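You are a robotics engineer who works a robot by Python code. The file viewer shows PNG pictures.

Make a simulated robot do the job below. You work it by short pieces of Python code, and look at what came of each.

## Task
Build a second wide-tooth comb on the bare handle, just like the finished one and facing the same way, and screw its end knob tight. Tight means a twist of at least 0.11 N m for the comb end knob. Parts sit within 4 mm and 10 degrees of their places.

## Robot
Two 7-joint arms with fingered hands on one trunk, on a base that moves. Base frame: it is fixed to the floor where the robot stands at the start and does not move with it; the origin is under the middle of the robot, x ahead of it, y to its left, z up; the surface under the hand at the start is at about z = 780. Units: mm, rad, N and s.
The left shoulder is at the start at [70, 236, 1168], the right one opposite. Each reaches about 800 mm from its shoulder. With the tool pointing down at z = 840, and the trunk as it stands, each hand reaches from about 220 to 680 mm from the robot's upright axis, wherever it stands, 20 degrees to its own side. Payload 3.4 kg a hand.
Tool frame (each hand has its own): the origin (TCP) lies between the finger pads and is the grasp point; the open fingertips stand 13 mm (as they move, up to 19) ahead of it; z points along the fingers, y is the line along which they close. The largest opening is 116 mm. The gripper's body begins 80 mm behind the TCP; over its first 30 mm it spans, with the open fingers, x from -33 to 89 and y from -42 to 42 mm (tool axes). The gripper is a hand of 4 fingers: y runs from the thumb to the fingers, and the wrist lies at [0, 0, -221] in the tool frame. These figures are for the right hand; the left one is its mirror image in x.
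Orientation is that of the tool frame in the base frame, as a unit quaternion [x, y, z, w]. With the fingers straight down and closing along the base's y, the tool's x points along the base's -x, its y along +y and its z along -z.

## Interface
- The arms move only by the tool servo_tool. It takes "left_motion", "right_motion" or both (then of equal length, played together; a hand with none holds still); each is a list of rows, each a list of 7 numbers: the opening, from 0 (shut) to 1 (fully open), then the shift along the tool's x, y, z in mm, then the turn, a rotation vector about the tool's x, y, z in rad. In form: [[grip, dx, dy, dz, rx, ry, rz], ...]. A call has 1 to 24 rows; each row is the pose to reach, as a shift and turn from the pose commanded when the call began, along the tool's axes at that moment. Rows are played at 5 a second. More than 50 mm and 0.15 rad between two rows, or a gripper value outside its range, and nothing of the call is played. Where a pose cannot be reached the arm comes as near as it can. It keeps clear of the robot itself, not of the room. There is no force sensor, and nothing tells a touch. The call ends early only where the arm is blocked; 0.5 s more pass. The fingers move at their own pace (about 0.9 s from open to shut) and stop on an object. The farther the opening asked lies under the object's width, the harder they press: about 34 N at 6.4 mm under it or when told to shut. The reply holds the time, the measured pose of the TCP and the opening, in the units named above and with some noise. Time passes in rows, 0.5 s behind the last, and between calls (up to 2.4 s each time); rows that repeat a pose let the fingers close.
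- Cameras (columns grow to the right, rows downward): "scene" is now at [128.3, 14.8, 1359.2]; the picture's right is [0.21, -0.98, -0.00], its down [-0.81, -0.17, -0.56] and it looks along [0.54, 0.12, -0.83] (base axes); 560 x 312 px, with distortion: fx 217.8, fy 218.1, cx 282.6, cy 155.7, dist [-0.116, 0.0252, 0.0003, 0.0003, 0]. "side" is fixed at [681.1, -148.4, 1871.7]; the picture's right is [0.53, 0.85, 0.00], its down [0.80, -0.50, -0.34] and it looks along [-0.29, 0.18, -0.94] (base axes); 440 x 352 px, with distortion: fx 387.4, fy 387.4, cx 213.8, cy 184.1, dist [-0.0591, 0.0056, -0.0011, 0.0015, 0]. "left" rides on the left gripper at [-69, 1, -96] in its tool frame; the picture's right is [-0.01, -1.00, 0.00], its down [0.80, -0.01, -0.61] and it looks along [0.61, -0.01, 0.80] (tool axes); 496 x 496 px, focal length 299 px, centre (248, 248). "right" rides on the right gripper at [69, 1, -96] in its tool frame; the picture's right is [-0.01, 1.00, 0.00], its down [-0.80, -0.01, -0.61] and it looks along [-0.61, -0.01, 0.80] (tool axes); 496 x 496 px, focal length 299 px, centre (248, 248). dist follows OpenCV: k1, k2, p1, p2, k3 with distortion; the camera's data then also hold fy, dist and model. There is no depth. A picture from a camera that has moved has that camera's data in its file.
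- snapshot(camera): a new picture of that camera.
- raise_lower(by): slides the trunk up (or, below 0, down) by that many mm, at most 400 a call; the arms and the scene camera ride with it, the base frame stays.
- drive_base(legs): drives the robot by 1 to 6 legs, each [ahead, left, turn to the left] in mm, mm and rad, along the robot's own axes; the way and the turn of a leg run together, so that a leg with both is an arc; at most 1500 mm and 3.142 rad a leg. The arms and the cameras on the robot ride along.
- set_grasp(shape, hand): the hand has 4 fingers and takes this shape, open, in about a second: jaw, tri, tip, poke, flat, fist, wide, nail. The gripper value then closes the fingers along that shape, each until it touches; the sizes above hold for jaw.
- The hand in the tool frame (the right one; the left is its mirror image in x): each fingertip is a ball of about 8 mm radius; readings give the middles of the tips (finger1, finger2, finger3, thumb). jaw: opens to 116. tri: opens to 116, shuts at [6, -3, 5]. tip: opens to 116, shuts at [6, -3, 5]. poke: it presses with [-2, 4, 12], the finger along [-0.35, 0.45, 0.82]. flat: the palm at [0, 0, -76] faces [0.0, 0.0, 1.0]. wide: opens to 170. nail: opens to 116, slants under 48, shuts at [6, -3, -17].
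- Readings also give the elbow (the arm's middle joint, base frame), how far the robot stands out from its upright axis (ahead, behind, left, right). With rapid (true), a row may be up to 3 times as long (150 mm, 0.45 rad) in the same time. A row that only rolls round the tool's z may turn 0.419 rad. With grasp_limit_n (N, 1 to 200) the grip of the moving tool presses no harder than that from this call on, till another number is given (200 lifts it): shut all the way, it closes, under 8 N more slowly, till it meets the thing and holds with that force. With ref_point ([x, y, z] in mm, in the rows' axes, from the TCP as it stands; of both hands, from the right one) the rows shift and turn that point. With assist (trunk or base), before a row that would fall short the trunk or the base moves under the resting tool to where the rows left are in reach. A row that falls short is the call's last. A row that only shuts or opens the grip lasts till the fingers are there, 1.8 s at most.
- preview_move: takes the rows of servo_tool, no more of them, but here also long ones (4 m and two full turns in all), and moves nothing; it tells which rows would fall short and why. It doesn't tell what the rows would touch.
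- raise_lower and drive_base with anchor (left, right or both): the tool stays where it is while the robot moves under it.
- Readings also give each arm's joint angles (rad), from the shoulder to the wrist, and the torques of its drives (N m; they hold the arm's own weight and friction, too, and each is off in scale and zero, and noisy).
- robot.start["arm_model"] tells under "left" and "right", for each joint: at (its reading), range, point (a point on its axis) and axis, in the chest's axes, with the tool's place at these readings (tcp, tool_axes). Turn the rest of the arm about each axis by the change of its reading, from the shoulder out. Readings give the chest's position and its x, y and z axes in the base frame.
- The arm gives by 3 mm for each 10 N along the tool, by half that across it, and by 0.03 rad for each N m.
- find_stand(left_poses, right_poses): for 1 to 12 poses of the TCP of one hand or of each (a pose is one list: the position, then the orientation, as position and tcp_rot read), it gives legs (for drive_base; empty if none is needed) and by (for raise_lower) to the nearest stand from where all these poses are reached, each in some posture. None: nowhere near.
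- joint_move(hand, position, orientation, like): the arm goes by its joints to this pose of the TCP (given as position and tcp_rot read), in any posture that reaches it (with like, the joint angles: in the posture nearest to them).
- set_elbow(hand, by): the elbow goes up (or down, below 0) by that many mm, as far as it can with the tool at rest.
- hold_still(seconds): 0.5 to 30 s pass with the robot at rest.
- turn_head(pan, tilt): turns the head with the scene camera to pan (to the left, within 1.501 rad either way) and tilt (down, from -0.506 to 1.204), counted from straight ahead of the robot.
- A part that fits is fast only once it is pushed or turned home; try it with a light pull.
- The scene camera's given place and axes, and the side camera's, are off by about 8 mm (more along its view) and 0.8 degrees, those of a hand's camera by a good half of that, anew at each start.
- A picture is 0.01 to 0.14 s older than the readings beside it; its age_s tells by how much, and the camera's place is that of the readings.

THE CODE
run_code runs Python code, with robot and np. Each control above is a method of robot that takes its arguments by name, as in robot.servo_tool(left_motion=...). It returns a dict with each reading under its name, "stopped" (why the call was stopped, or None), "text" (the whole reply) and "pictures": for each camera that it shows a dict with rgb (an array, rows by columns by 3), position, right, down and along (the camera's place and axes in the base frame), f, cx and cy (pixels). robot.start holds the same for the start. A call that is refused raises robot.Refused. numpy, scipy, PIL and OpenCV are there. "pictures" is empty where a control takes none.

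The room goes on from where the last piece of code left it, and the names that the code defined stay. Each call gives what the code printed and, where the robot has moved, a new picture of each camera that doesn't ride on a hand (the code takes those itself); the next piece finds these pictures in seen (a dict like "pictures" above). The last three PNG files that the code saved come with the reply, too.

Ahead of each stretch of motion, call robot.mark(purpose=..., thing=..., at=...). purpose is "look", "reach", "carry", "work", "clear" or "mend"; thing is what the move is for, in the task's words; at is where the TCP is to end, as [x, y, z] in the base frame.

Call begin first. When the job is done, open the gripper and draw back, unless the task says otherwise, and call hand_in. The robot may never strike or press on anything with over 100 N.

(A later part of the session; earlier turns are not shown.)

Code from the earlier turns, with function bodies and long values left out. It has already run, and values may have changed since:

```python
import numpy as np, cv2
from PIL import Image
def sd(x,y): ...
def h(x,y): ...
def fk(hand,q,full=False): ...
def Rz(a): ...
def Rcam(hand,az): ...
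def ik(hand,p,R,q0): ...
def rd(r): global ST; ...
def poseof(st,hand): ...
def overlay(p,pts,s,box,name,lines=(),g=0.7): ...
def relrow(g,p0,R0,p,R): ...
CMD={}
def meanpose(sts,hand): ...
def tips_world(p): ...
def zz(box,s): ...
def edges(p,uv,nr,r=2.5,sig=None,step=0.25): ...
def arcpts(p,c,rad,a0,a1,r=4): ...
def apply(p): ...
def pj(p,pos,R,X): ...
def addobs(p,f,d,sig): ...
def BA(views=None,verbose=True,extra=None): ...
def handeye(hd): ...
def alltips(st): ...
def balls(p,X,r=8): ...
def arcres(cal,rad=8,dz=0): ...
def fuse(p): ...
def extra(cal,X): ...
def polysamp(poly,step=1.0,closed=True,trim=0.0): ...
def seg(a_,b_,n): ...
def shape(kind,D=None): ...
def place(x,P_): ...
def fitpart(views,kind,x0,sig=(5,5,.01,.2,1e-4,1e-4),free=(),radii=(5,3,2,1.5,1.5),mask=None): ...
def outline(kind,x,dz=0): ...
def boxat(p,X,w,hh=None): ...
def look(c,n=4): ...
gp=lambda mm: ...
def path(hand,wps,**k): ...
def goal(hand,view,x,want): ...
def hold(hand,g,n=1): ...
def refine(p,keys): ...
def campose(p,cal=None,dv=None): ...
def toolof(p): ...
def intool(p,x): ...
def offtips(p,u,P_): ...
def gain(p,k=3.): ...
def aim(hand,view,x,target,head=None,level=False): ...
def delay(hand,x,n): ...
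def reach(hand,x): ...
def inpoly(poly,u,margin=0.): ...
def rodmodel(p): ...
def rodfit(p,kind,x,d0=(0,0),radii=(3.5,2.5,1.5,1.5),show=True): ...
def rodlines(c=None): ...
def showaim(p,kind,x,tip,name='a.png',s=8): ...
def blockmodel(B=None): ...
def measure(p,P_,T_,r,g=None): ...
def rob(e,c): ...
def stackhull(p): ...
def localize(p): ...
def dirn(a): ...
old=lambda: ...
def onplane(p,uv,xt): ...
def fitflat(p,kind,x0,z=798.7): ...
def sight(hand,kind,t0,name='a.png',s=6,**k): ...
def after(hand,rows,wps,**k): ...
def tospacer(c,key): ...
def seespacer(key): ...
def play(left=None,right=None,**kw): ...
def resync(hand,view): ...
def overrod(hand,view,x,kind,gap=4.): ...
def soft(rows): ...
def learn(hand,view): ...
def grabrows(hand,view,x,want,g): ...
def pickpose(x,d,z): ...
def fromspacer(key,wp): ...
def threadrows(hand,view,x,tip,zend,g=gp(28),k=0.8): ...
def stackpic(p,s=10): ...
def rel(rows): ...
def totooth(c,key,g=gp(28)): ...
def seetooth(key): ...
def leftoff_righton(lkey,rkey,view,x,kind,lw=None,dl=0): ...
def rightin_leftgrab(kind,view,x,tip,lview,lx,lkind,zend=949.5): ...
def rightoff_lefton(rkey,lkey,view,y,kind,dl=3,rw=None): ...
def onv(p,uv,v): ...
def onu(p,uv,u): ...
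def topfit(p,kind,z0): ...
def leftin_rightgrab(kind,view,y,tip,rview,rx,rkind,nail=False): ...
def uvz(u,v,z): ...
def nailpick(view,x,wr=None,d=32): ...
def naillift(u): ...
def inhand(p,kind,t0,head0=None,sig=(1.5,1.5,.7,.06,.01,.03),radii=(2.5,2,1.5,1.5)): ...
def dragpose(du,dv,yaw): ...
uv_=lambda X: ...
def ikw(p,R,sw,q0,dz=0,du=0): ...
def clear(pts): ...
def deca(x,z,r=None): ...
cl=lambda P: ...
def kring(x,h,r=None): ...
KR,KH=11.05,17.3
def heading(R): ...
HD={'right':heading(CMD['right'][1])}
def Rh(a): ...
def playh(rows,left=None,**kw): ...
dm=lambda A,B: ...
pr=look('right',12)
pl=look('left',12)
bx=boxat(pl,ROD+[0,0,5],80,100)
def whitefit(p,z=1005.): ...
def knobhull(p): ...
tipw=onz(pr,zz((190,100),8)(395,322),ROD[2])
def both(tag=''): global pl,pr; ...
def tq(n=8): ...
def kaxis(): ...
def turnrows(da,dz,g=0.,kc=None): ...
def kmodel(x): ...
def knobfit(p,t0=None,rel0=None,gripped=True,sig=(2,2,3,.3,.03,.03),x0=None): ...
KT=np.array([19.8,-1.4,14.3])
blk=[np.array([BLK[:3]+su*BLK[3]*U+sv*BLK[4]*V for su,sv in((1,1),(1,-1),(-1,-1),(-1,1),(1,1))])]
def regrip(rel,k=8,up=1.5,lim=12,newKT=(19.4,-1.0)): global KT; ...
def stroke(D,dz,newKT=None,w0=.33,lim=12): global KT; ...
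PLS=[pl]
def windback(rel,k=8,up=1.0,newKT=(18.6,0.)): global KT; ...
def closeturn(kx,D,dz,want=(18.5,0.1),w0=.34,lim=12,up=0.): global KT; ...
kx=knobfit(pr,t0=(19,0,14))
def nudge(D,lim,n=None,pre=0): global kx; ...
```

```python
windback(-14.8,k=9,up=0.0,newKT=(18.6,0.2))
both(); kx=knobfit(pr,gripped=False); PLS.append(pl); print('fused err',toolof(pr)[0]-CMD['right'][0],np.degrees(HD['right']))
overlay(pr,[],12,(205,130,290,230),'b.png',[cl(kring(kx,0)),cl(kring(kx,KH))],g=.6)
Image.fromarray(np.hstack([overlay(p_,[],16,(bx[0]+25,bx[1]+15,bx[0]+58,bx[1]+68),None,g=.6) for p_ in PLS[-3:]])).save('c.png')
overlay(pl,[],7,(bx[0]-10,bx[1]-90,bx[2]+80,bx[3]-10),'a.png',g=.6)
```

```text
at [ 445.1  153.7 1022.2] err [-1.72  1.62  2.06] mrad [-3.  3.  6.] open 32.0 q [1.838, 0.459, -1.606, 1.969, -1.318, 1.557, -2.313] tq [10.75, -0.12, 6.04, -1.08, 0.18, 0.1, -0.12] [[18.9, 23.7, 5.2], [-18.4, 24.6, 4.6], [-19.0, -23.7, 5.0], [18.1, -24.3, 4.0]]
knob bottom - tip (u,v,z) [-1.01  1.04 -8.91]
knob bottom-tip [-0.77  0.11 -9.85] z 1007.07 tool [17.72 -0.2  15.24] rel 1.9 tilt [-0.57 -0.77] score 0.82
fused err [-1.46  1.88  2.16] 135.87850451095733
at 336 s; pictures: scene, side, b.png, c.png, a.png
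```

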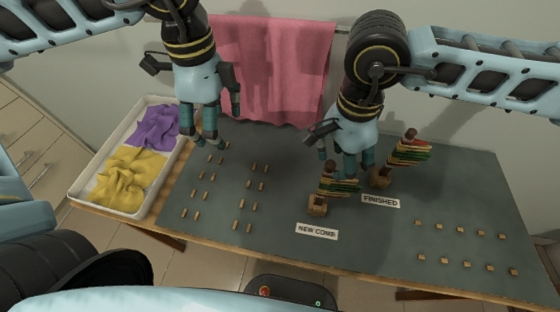

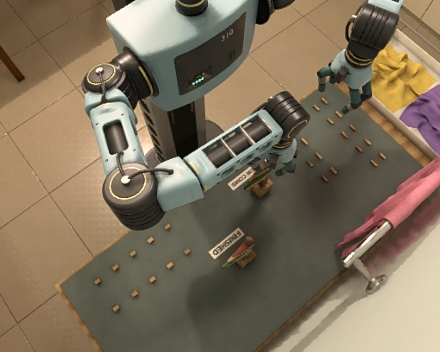

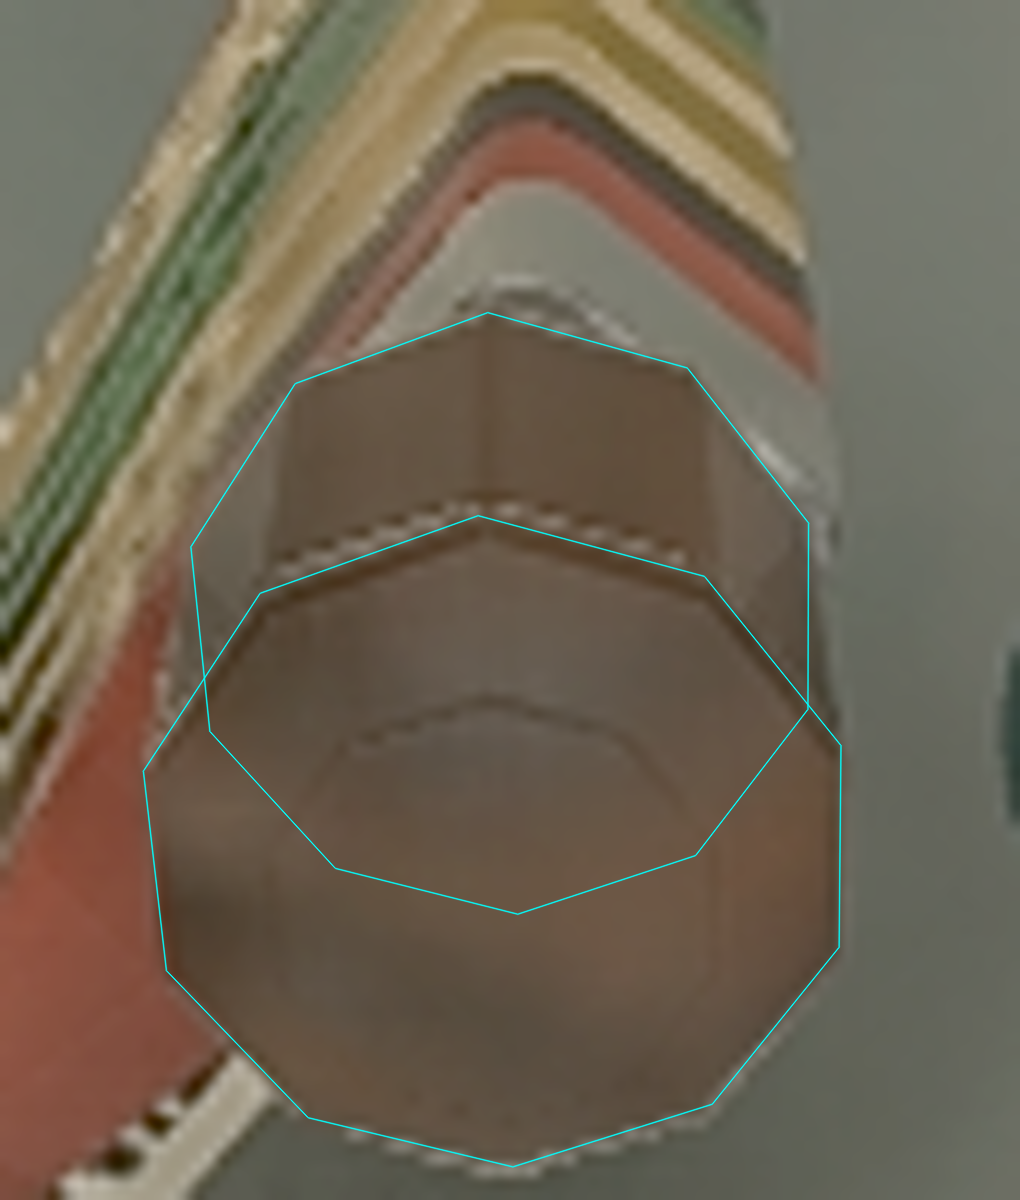

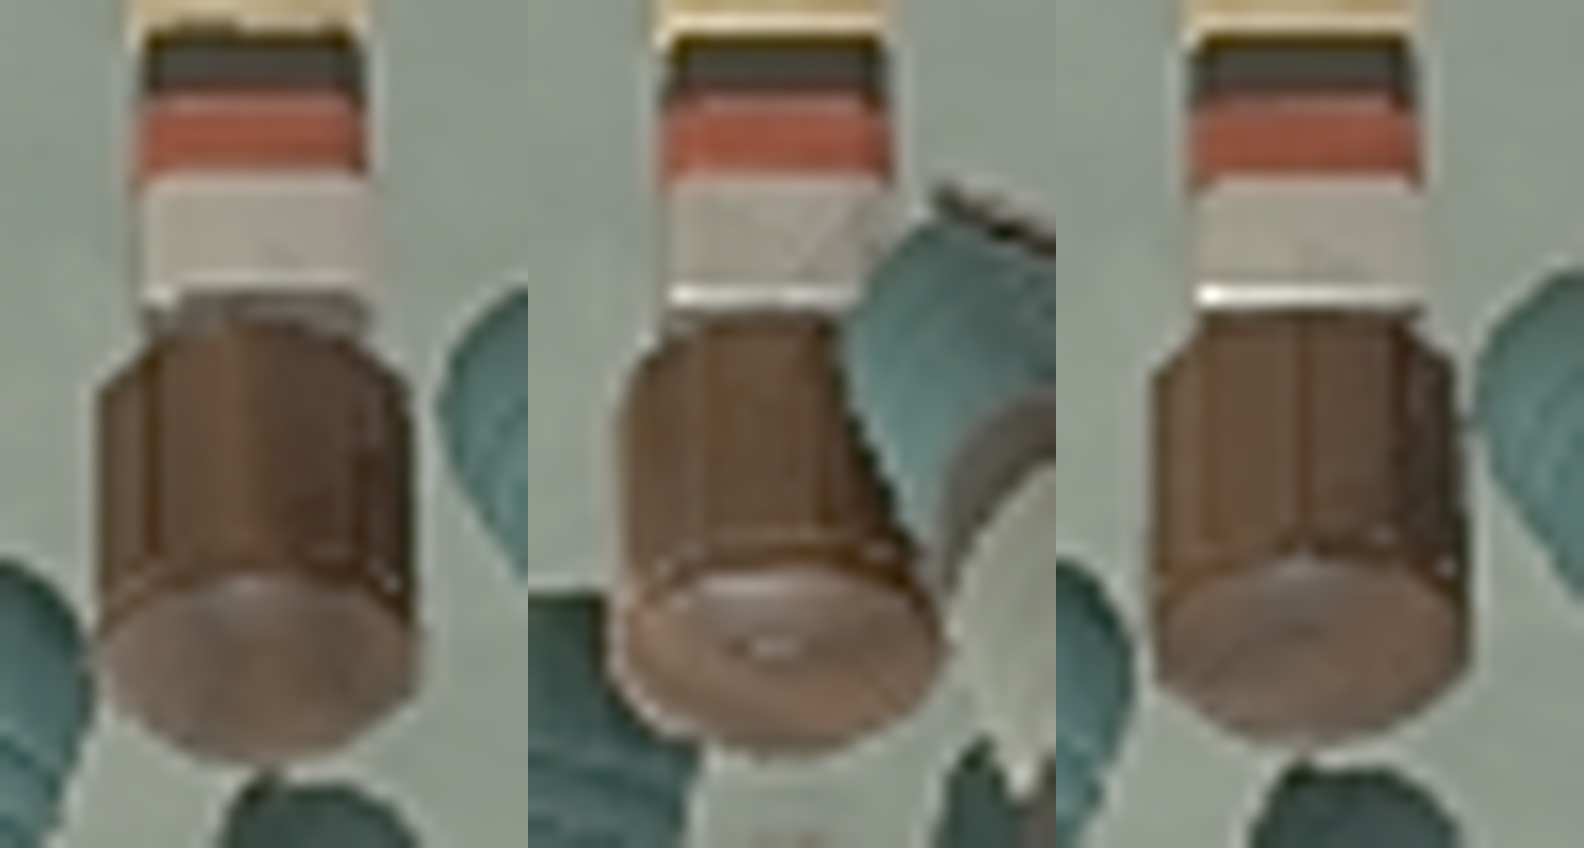

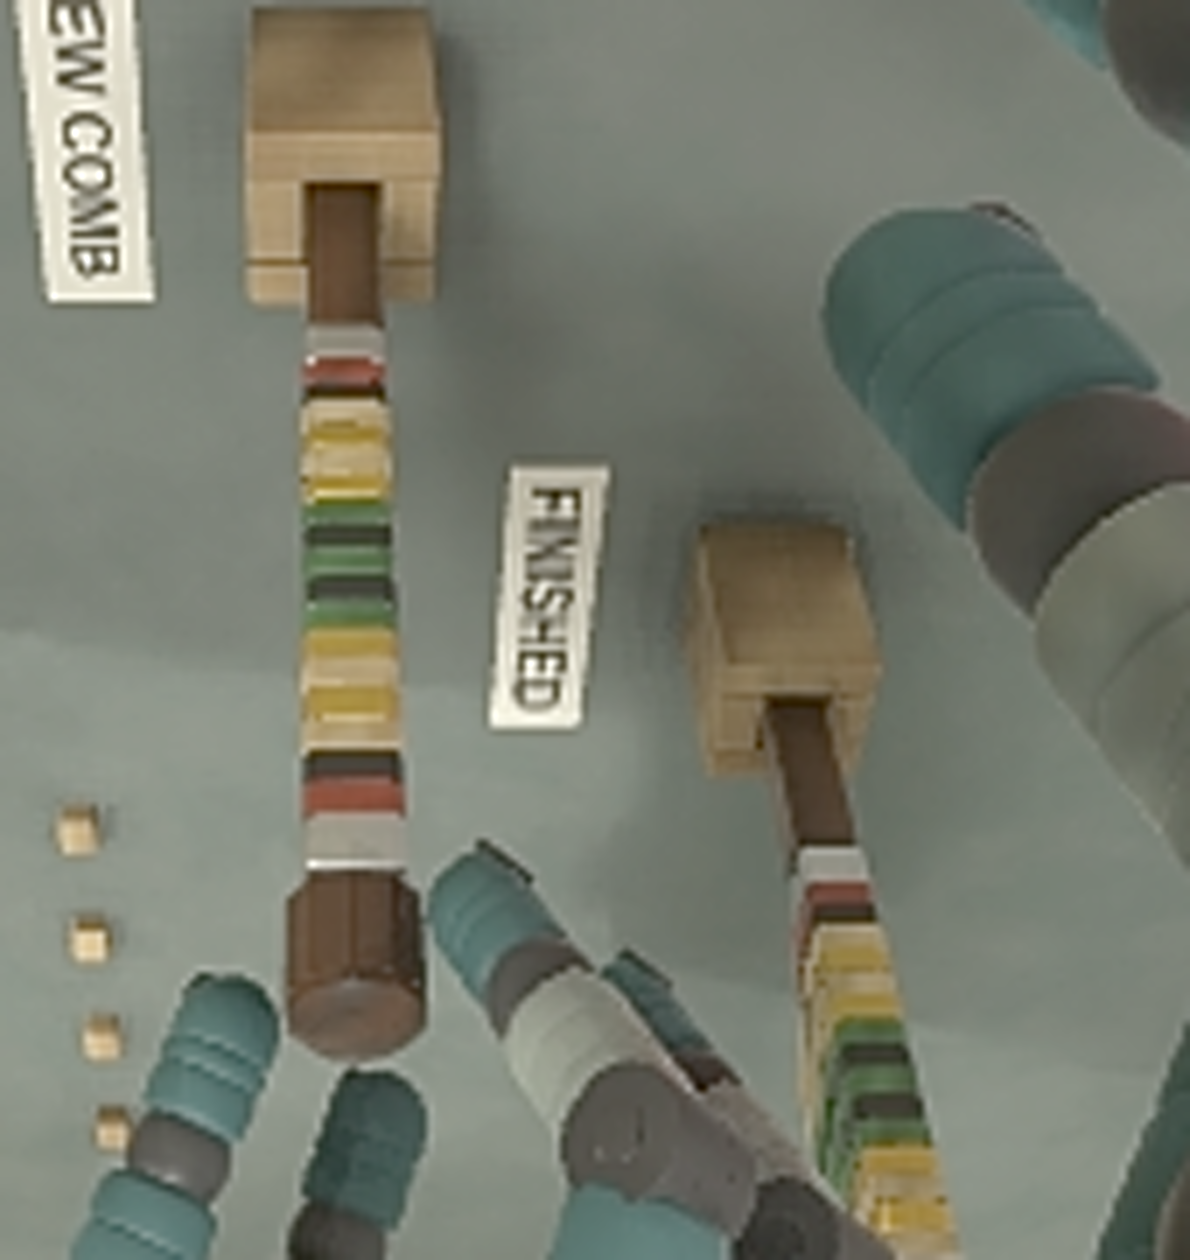

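```python
def closeturn(kx,D,dz,want=(18.5,0.1),w0=.34,lim=12,up=0.,nc=3):
    global KT
    pm,Rm=toolof(pr); t=Rm.T@(kx[:3]-pm); KT=np.array([*want,KT[2]])
    p=CMD['right'][0]+CMD['right'][1]@np.array([t[0]-want[0],t[1]-want[1],0])+[0,0,up]; h0=HD['right']; kc=p+Rh(h0)@KT
    rows=[(p,h0,0.)]*(nc+1)
    w=np.r_[.25,.65,[1.]*max(1,int(np.ceil(D/w0-1.9))),.7,.3]; da=w/w.sum()*D
    rows+=[(kc-[0,0,dz*s/D]-Rh(h0-s)@KT,h0-s,0.) for s in np.cumsum(da)]
    print(len(rows),'axis',uv_(kc-tipw))
    robot.mark(purpose='work',thing='comb end knob',at=rows[-1][0].tolist())
    playh(rows,rapid=True,grasp_limit_n=lim)
closeturn(kx,2.0,0.3,want=(18.3,0.0),w0=.25,lim=15,up=-0.5,nc=4)
both(); kx=knobfit(pr,t0=(18.5,0,14)); print('fused err',toolof(pr)[0]-CMD['right'][0],np.degrees(HD['right']))
overlay(pr,[],12,(205,130,290,230),'b.png',[cl(kring(kx,0)),cl(kring(kx,KH))],g=.6)
```

```text
16 axis [  0.54  -1.86 -11.58]
at [ 417.2  159.  1020.6] err [0.3  1.37 1.26] mrad [-5.  3.  2.] open 11.9 q [2.046, 0.414, -1.768, 2.042, -1.178, 1.389, -0.269] tq [9.34, 1.12, 4.51, -1.31, -0.05, -0.01, -0.11] [[18.7, 15.1, 4.2], [-18.9, 4.3, 3.7], [-19.8, -5.8, 3.7], [18.0, -16.1, 4.1]]
knob bottom - tip (u,v,z) [  0.97   0.19 -10.73]
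knob bottom-tip [ 1.19  0.87 -9.72] z 1007.20 tool [18.68 -0.6  13.29] rel -1.6 tilt [0.05 1.07] score 0.80
fused err [0.22 2.14 1.24] 21.286945484792643
at 341 s; pictures: scene, side, c.png, b.png
```

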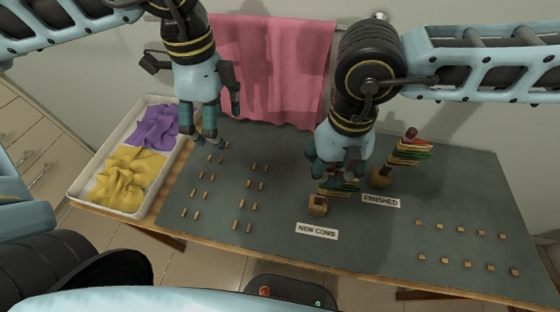

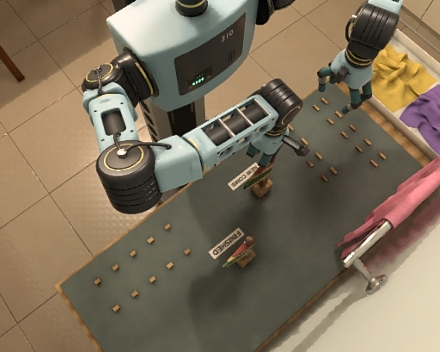

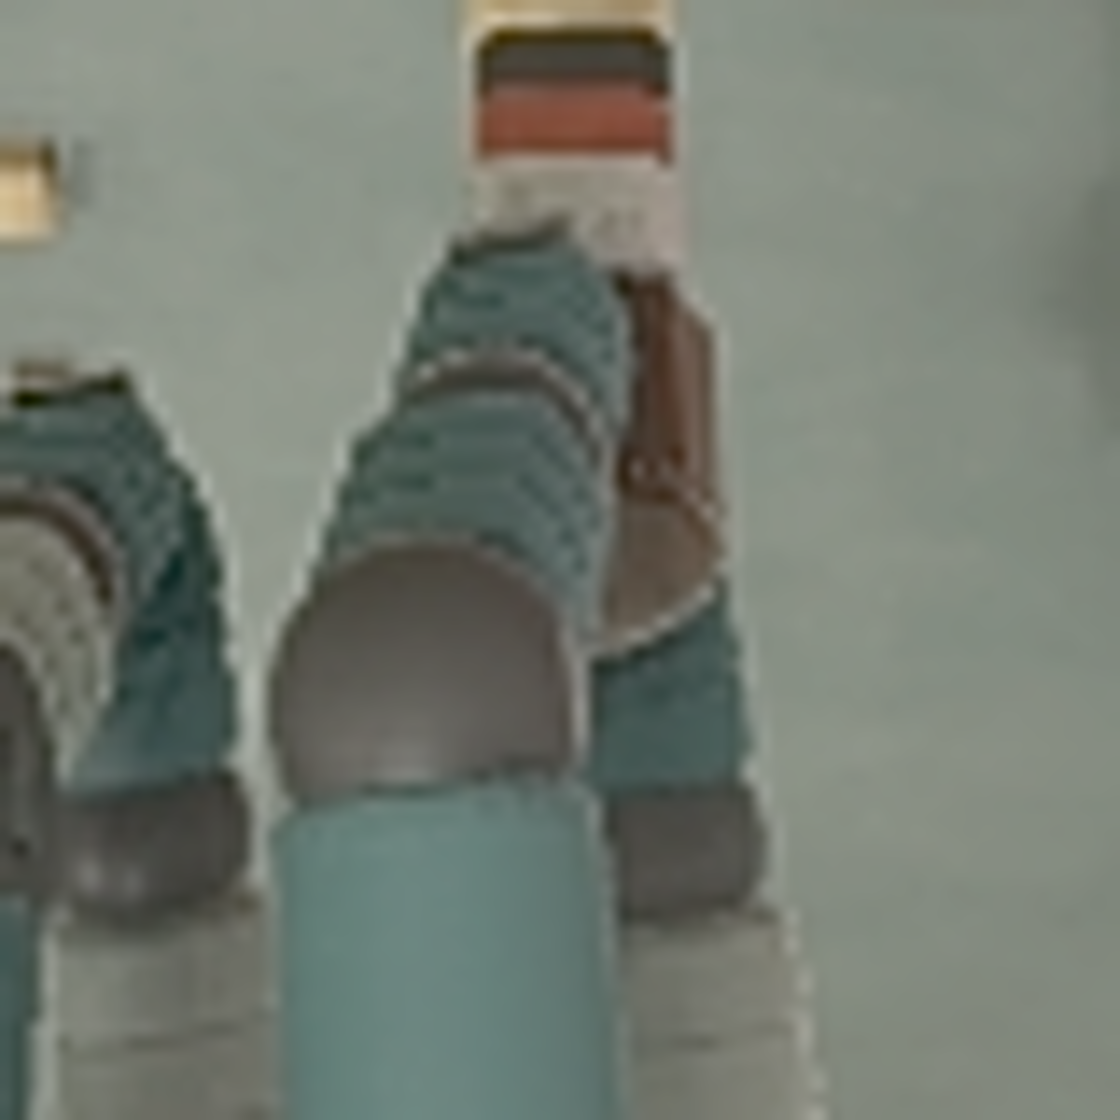

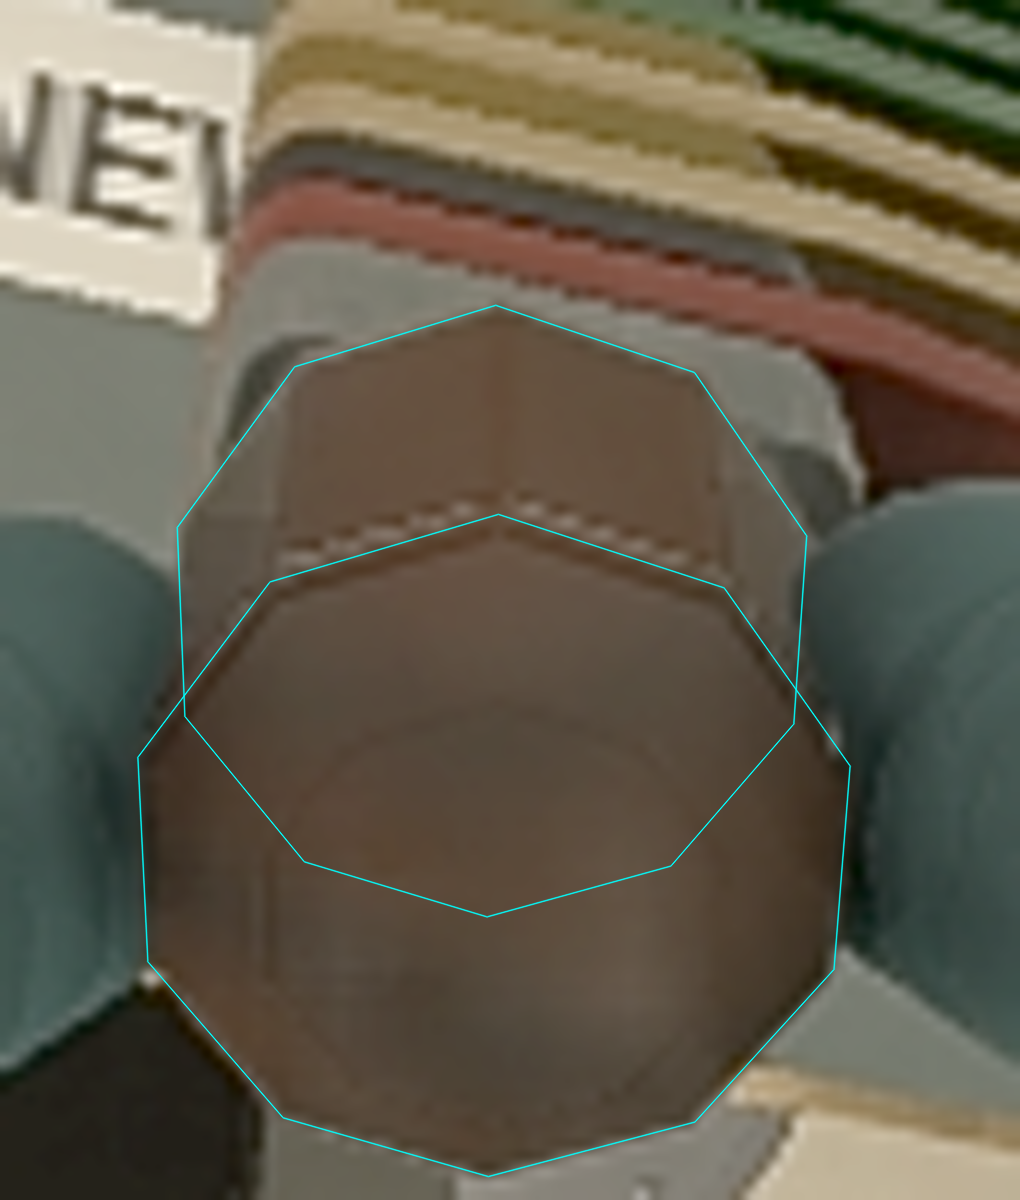

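```python
def nudge(D,lim,w0=.24,pre=0,dz=0.):
    global kx
    w=np.r_[.5,[1.]*max(1,int(np.ceil(D/w0-1.))),.5]; da=w/w.sum()*D
    rows=turnrows(np.r_[[0.]*pre,da],np.r_[[0.]*pre,np.cumsum(da)/D*dz])
    robot.mark(purpose='work',thing='comb end knob',at=rows[-1][0].tolist())
    playh(rows,grasp_limit_n=lim,**({'rapid':True} if da.max()>.145 else {}))
    k0_=kx.copy(); both(); pm,Rm=toolof(pr); kx=knobfit(pr,t0=(18.7,0,13.8))
    dk=np.degrees((k0_[3]-kx[3]+0.05)%(np.pi/5)-0.05); print('hand turned %.1f (mod 36: %.1f), knob turned %.1f (mod 36)'%(np.degrees(D),np.degrees(D)%36,dk),'fused err',pm-CMD['right'][0])
    overlay(pr,[],12,(205,130,290,230),'b.png',[cl(kring(kx,0)),cl(kring(kx,KH))],g=.6)
    overlay(pr,[],2,(0,0,496,496),'a.png',blk)
nudge(1.6,15,dz=.2)
```

```text
at [ 427.   182.7 1020. ] err [-0.81  1.19  0.86] mrad [-7.  0.  3.] open 11.9 q [2.218, 0.274, -1.937, 1.937, -1.021, 1.237, 1.234] tq [8.74, 1.63, 4.07, -1.69, 0.18, -0.01, -0.02] [[18.7, 15.1, 4.2], [-18.9, 4.3, 3.7], [-19.8, -5.8, 3.7], [18.0, -16.1, 4.1]]
knob bottom - tip (u,v,z) [ -0.01  -0.72 -11.21]
knob bottom-tip [  0.48  -0.74 -10.11] z 1006.80 tool [18.42 -0.48 13.2 ] rel -2.5 tilt [0.99 0.27] score 0.83
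hand turned 91.7 (mod 36: 19.7), knob turned 20.6 (mod 36) fused err [-0.72  1.13  0.76]
at 343 s; pictures: scene, side, c.png, b.png, a.png
```

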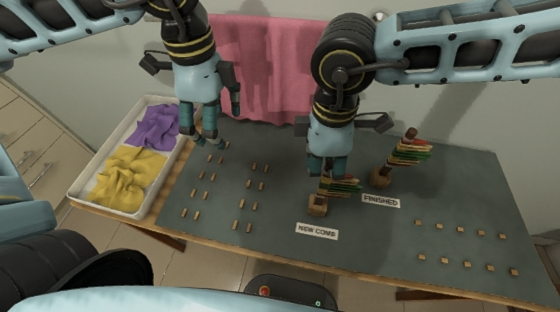

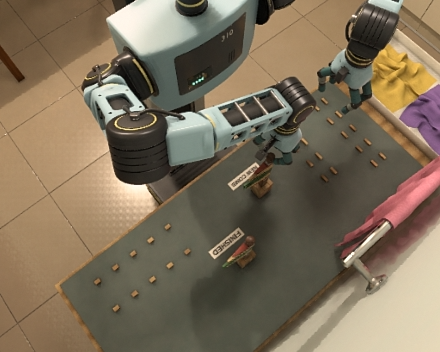

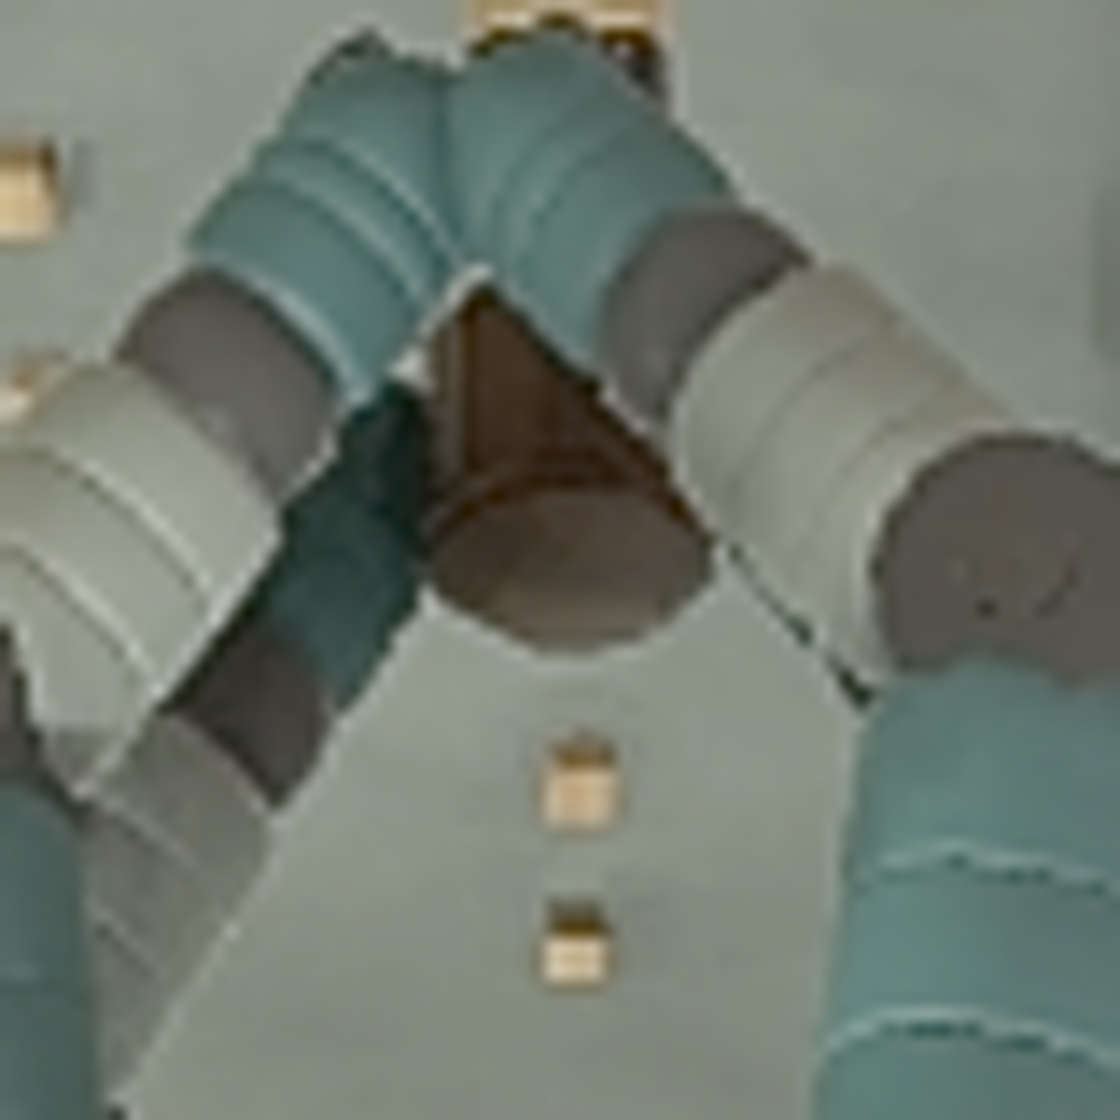

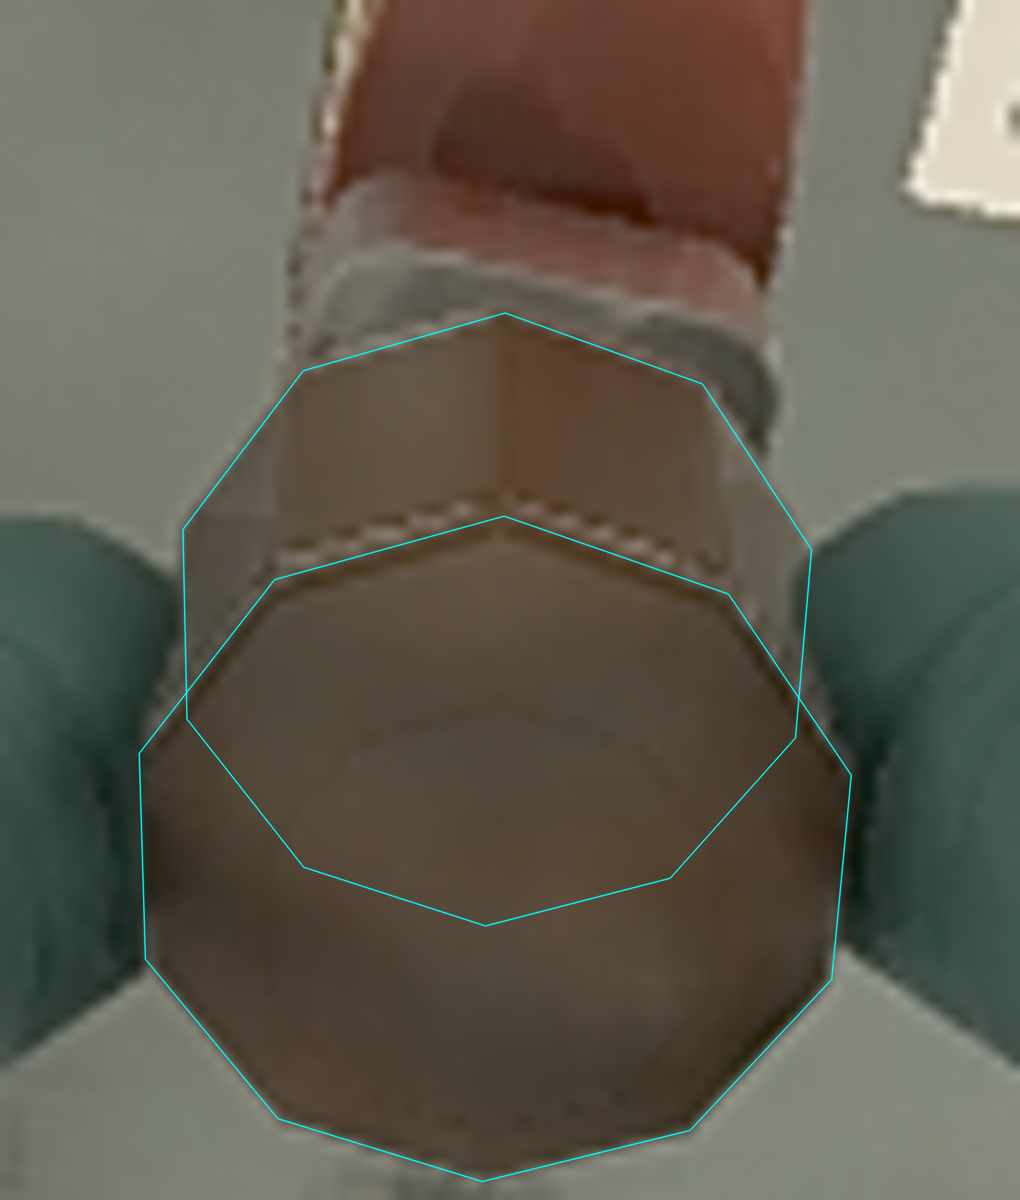

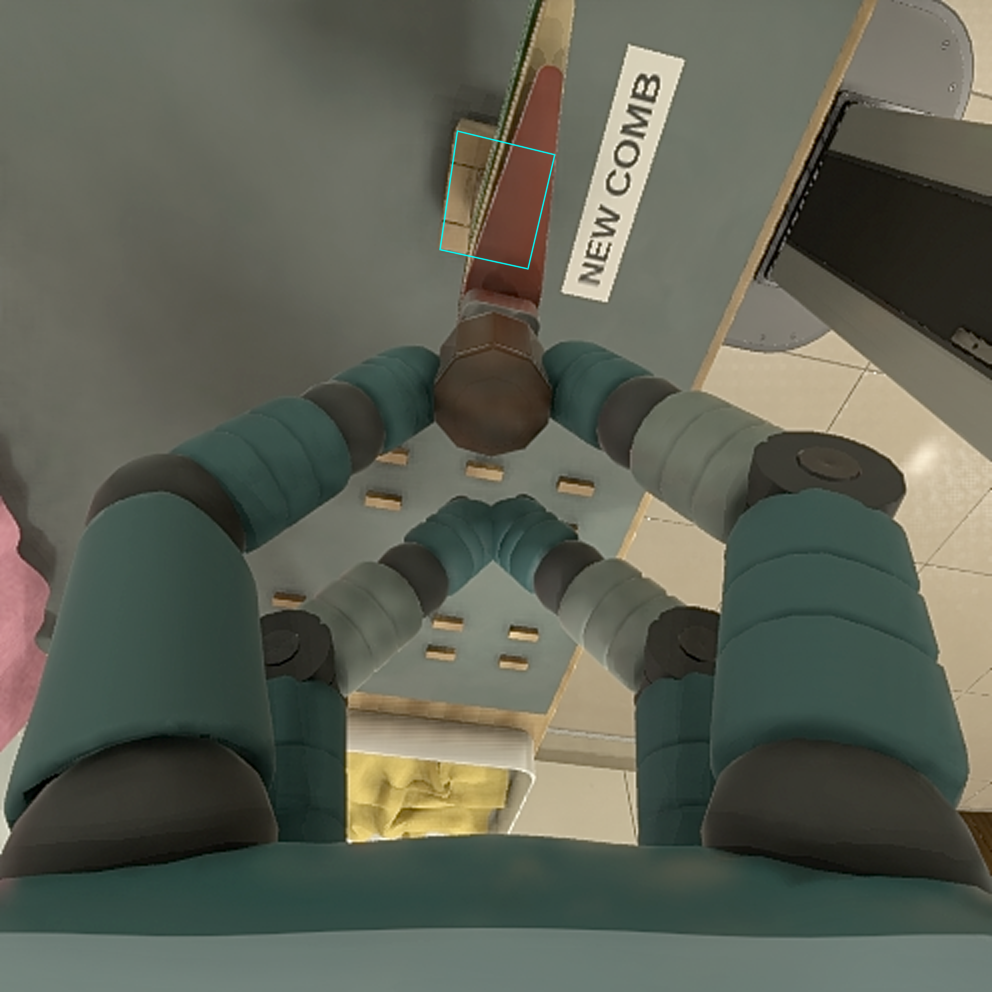

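```python
nudge(1.85,15,dz=.25)
```

```text
at [ 451.5  168.3 1020.5] err [-0.72  2.87  1.61] mrad [-0.  4. -5.] open 11.8 q [2.484, 0.169, -2.234, 1.908, -0.716, 1.03, 2.805] tq [9.12, 1.29, 2.62, -2.75, 0.16, 0.06, -0.04] [[18.7, 15.1, 4.2], [-18.9, 4.3, 3.7], [-19.8, -5.8, 3.7], [18.5, -15.8, 4.0]]
knob bottom - tip (u,v,z) [ -0.32   0.34 -11.42]
knob bottom-tip [ -0.94  -0.22 -11.04] z 1005.88 tool [18.88 -0.6  13.92] rel -5.5 tilt [0.1  1.44] score 0.91
hand turned 106.0 (mod 36: 34.0), knob turned 1.3 (mod 36) fused err [-1.08  2.    0.83]
at 346 s; pictures: scene, side, c.png, b.png, a.png
```

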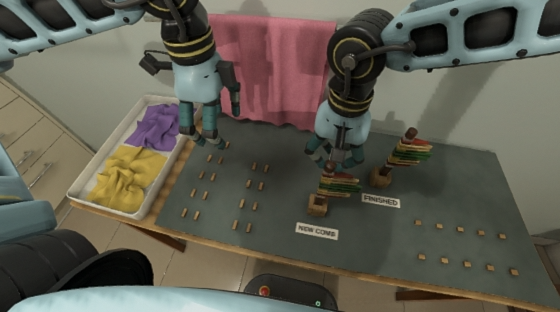

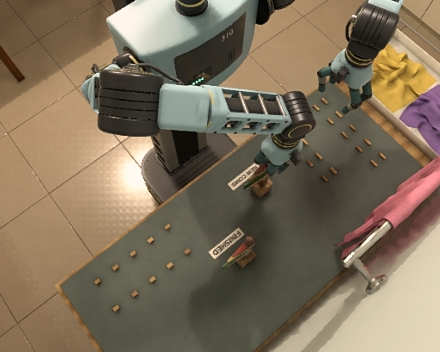

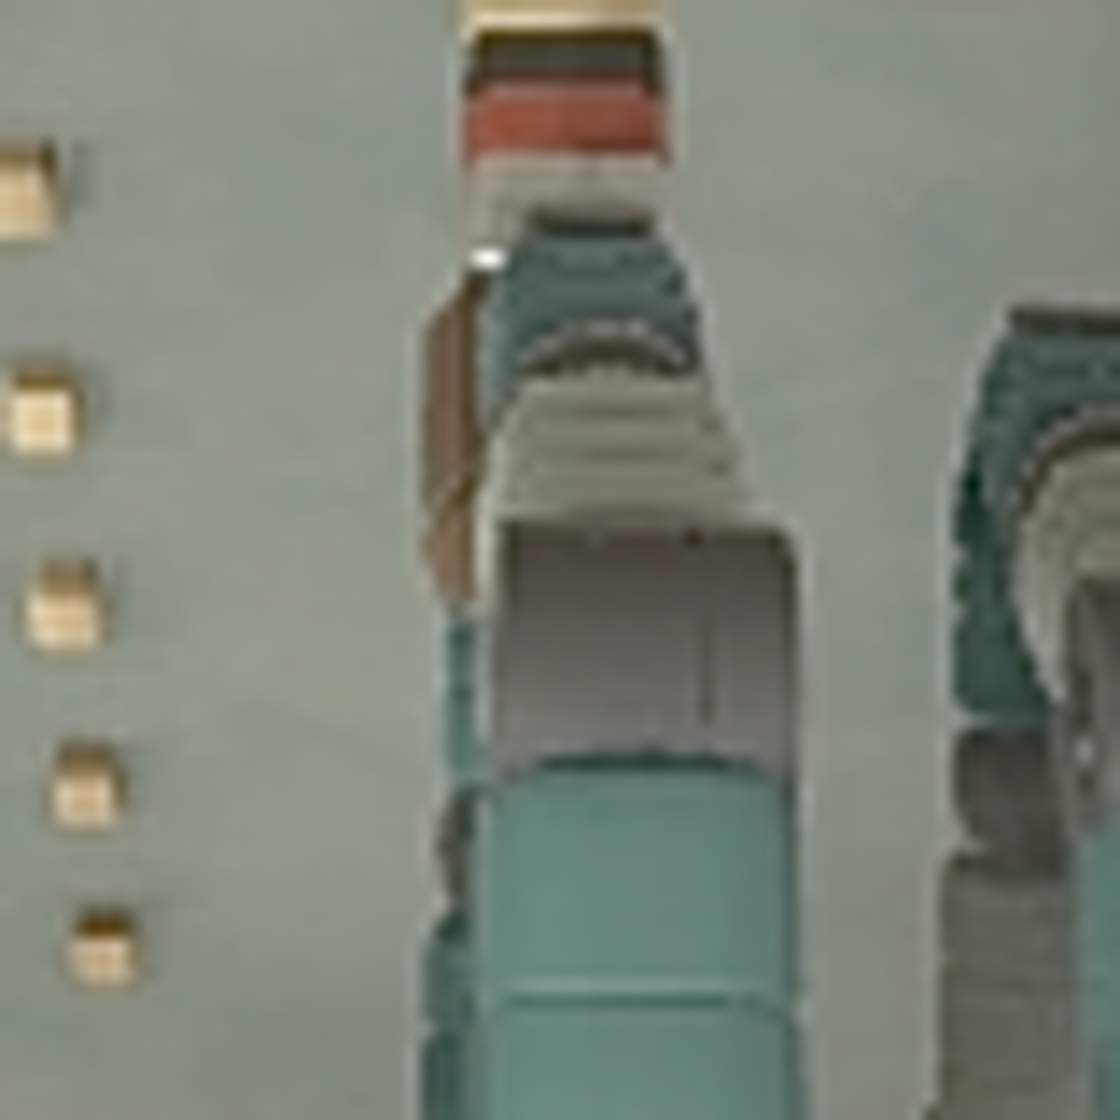

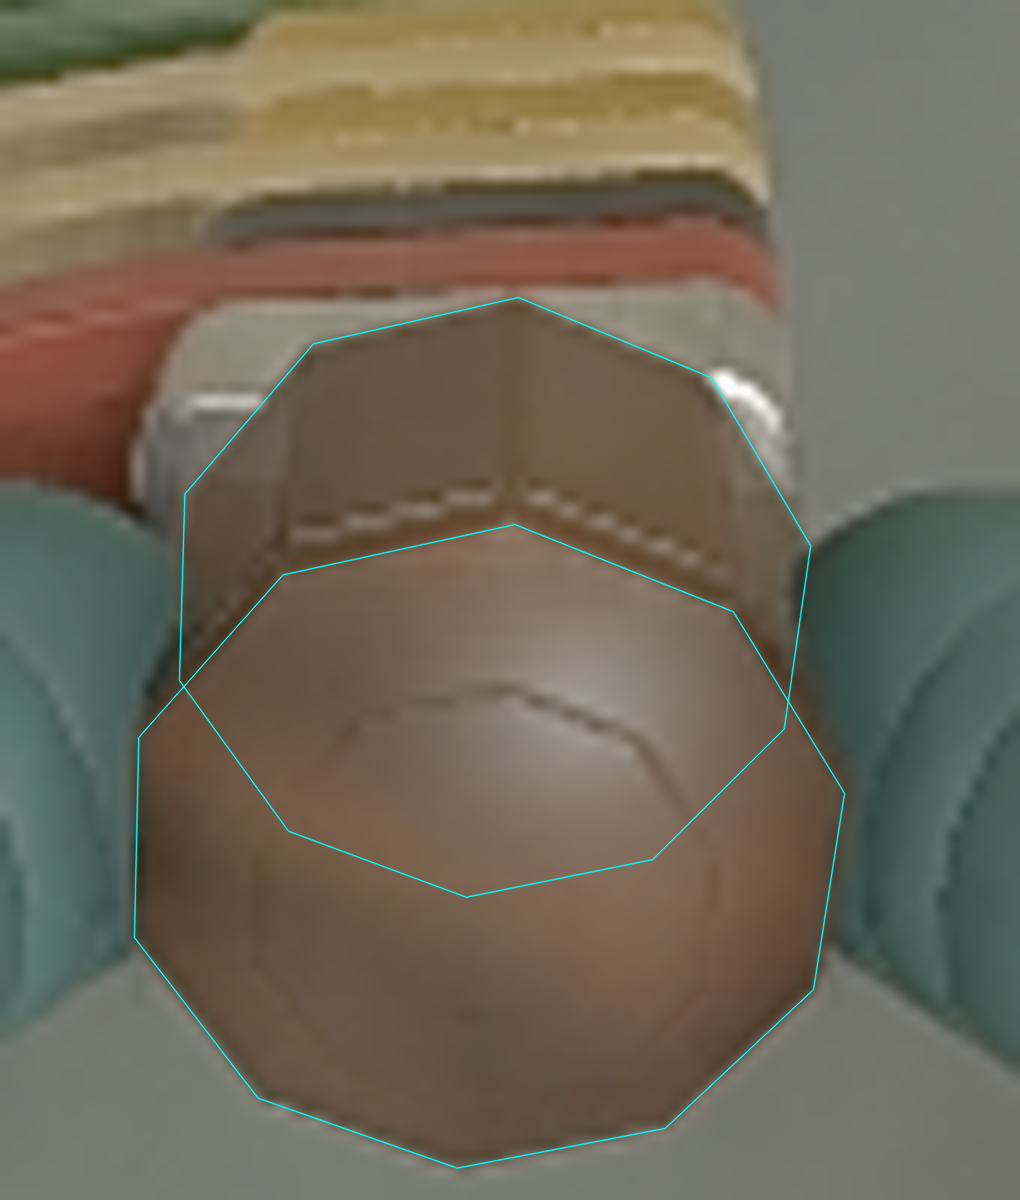

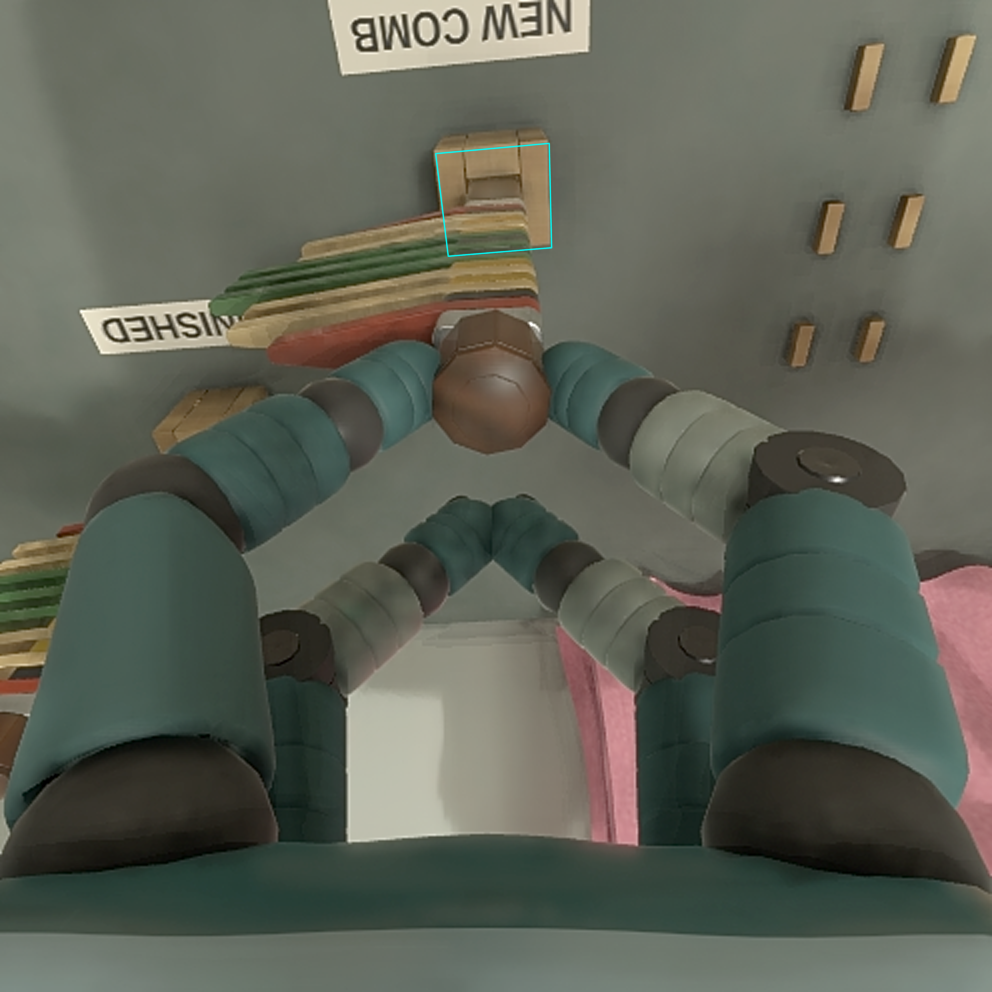

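```python
windback(-5.5,k=9,up=0.0,newKT=(18.3,0.0))
both(); kx=knobfit(pr,gripped=False); PLS.append(pl); print('fused err',toolof(pr)[0]-CMD['right'][0],np.degrees(HD['right']))
overlay(pr,[],12,(205,130,290,230),'b.png',[cl(kring(kx,0)),cl(kring(kx,KH))],g=.6)
Image.fromarray(np.hstack([overlay(p_,[],16,(bx[0]+25,bx[1]+15,bx[0]+58,bx[1]+68),None,g=.6) for p_ in PLS[-3:]])).save('c.png')
ps=look('scene',16); overlay(ps,[],10,(295,115,445,225),'a.png')
```

```text
at [ 449.5  154.8 1019.5] err [1.1  1.77 0.61] mrad [1. 2. 6.] open 32.0 q [1.836, 0.459, -1.611, 1.96, -1.321, 1.55, -2.435] tq [11.02, 0.69, 5.87, -0.77, 0.1, 0.01, -0.13] [[18.6, 23.8, 4.3], [-19.3, 23.7, 5.9], [-19.3, -24.1, 4.3], [18.5, -24.4, 5.5]]
knob bottom - tip (u,v,z) [  1.24  -0.62 -11.86]
knob bottom-tip [ -0.43   0.39 -10.64] z 1006.28 tool [20.19 -0.47 13.07] rel 0.4 tilt [-0.22 -0.89] score 0.86
fused err [0.61 1.4  0.44] 142.11650616465863
at 350 s; pictures: scene, side, b.png, c.png, a.png
```

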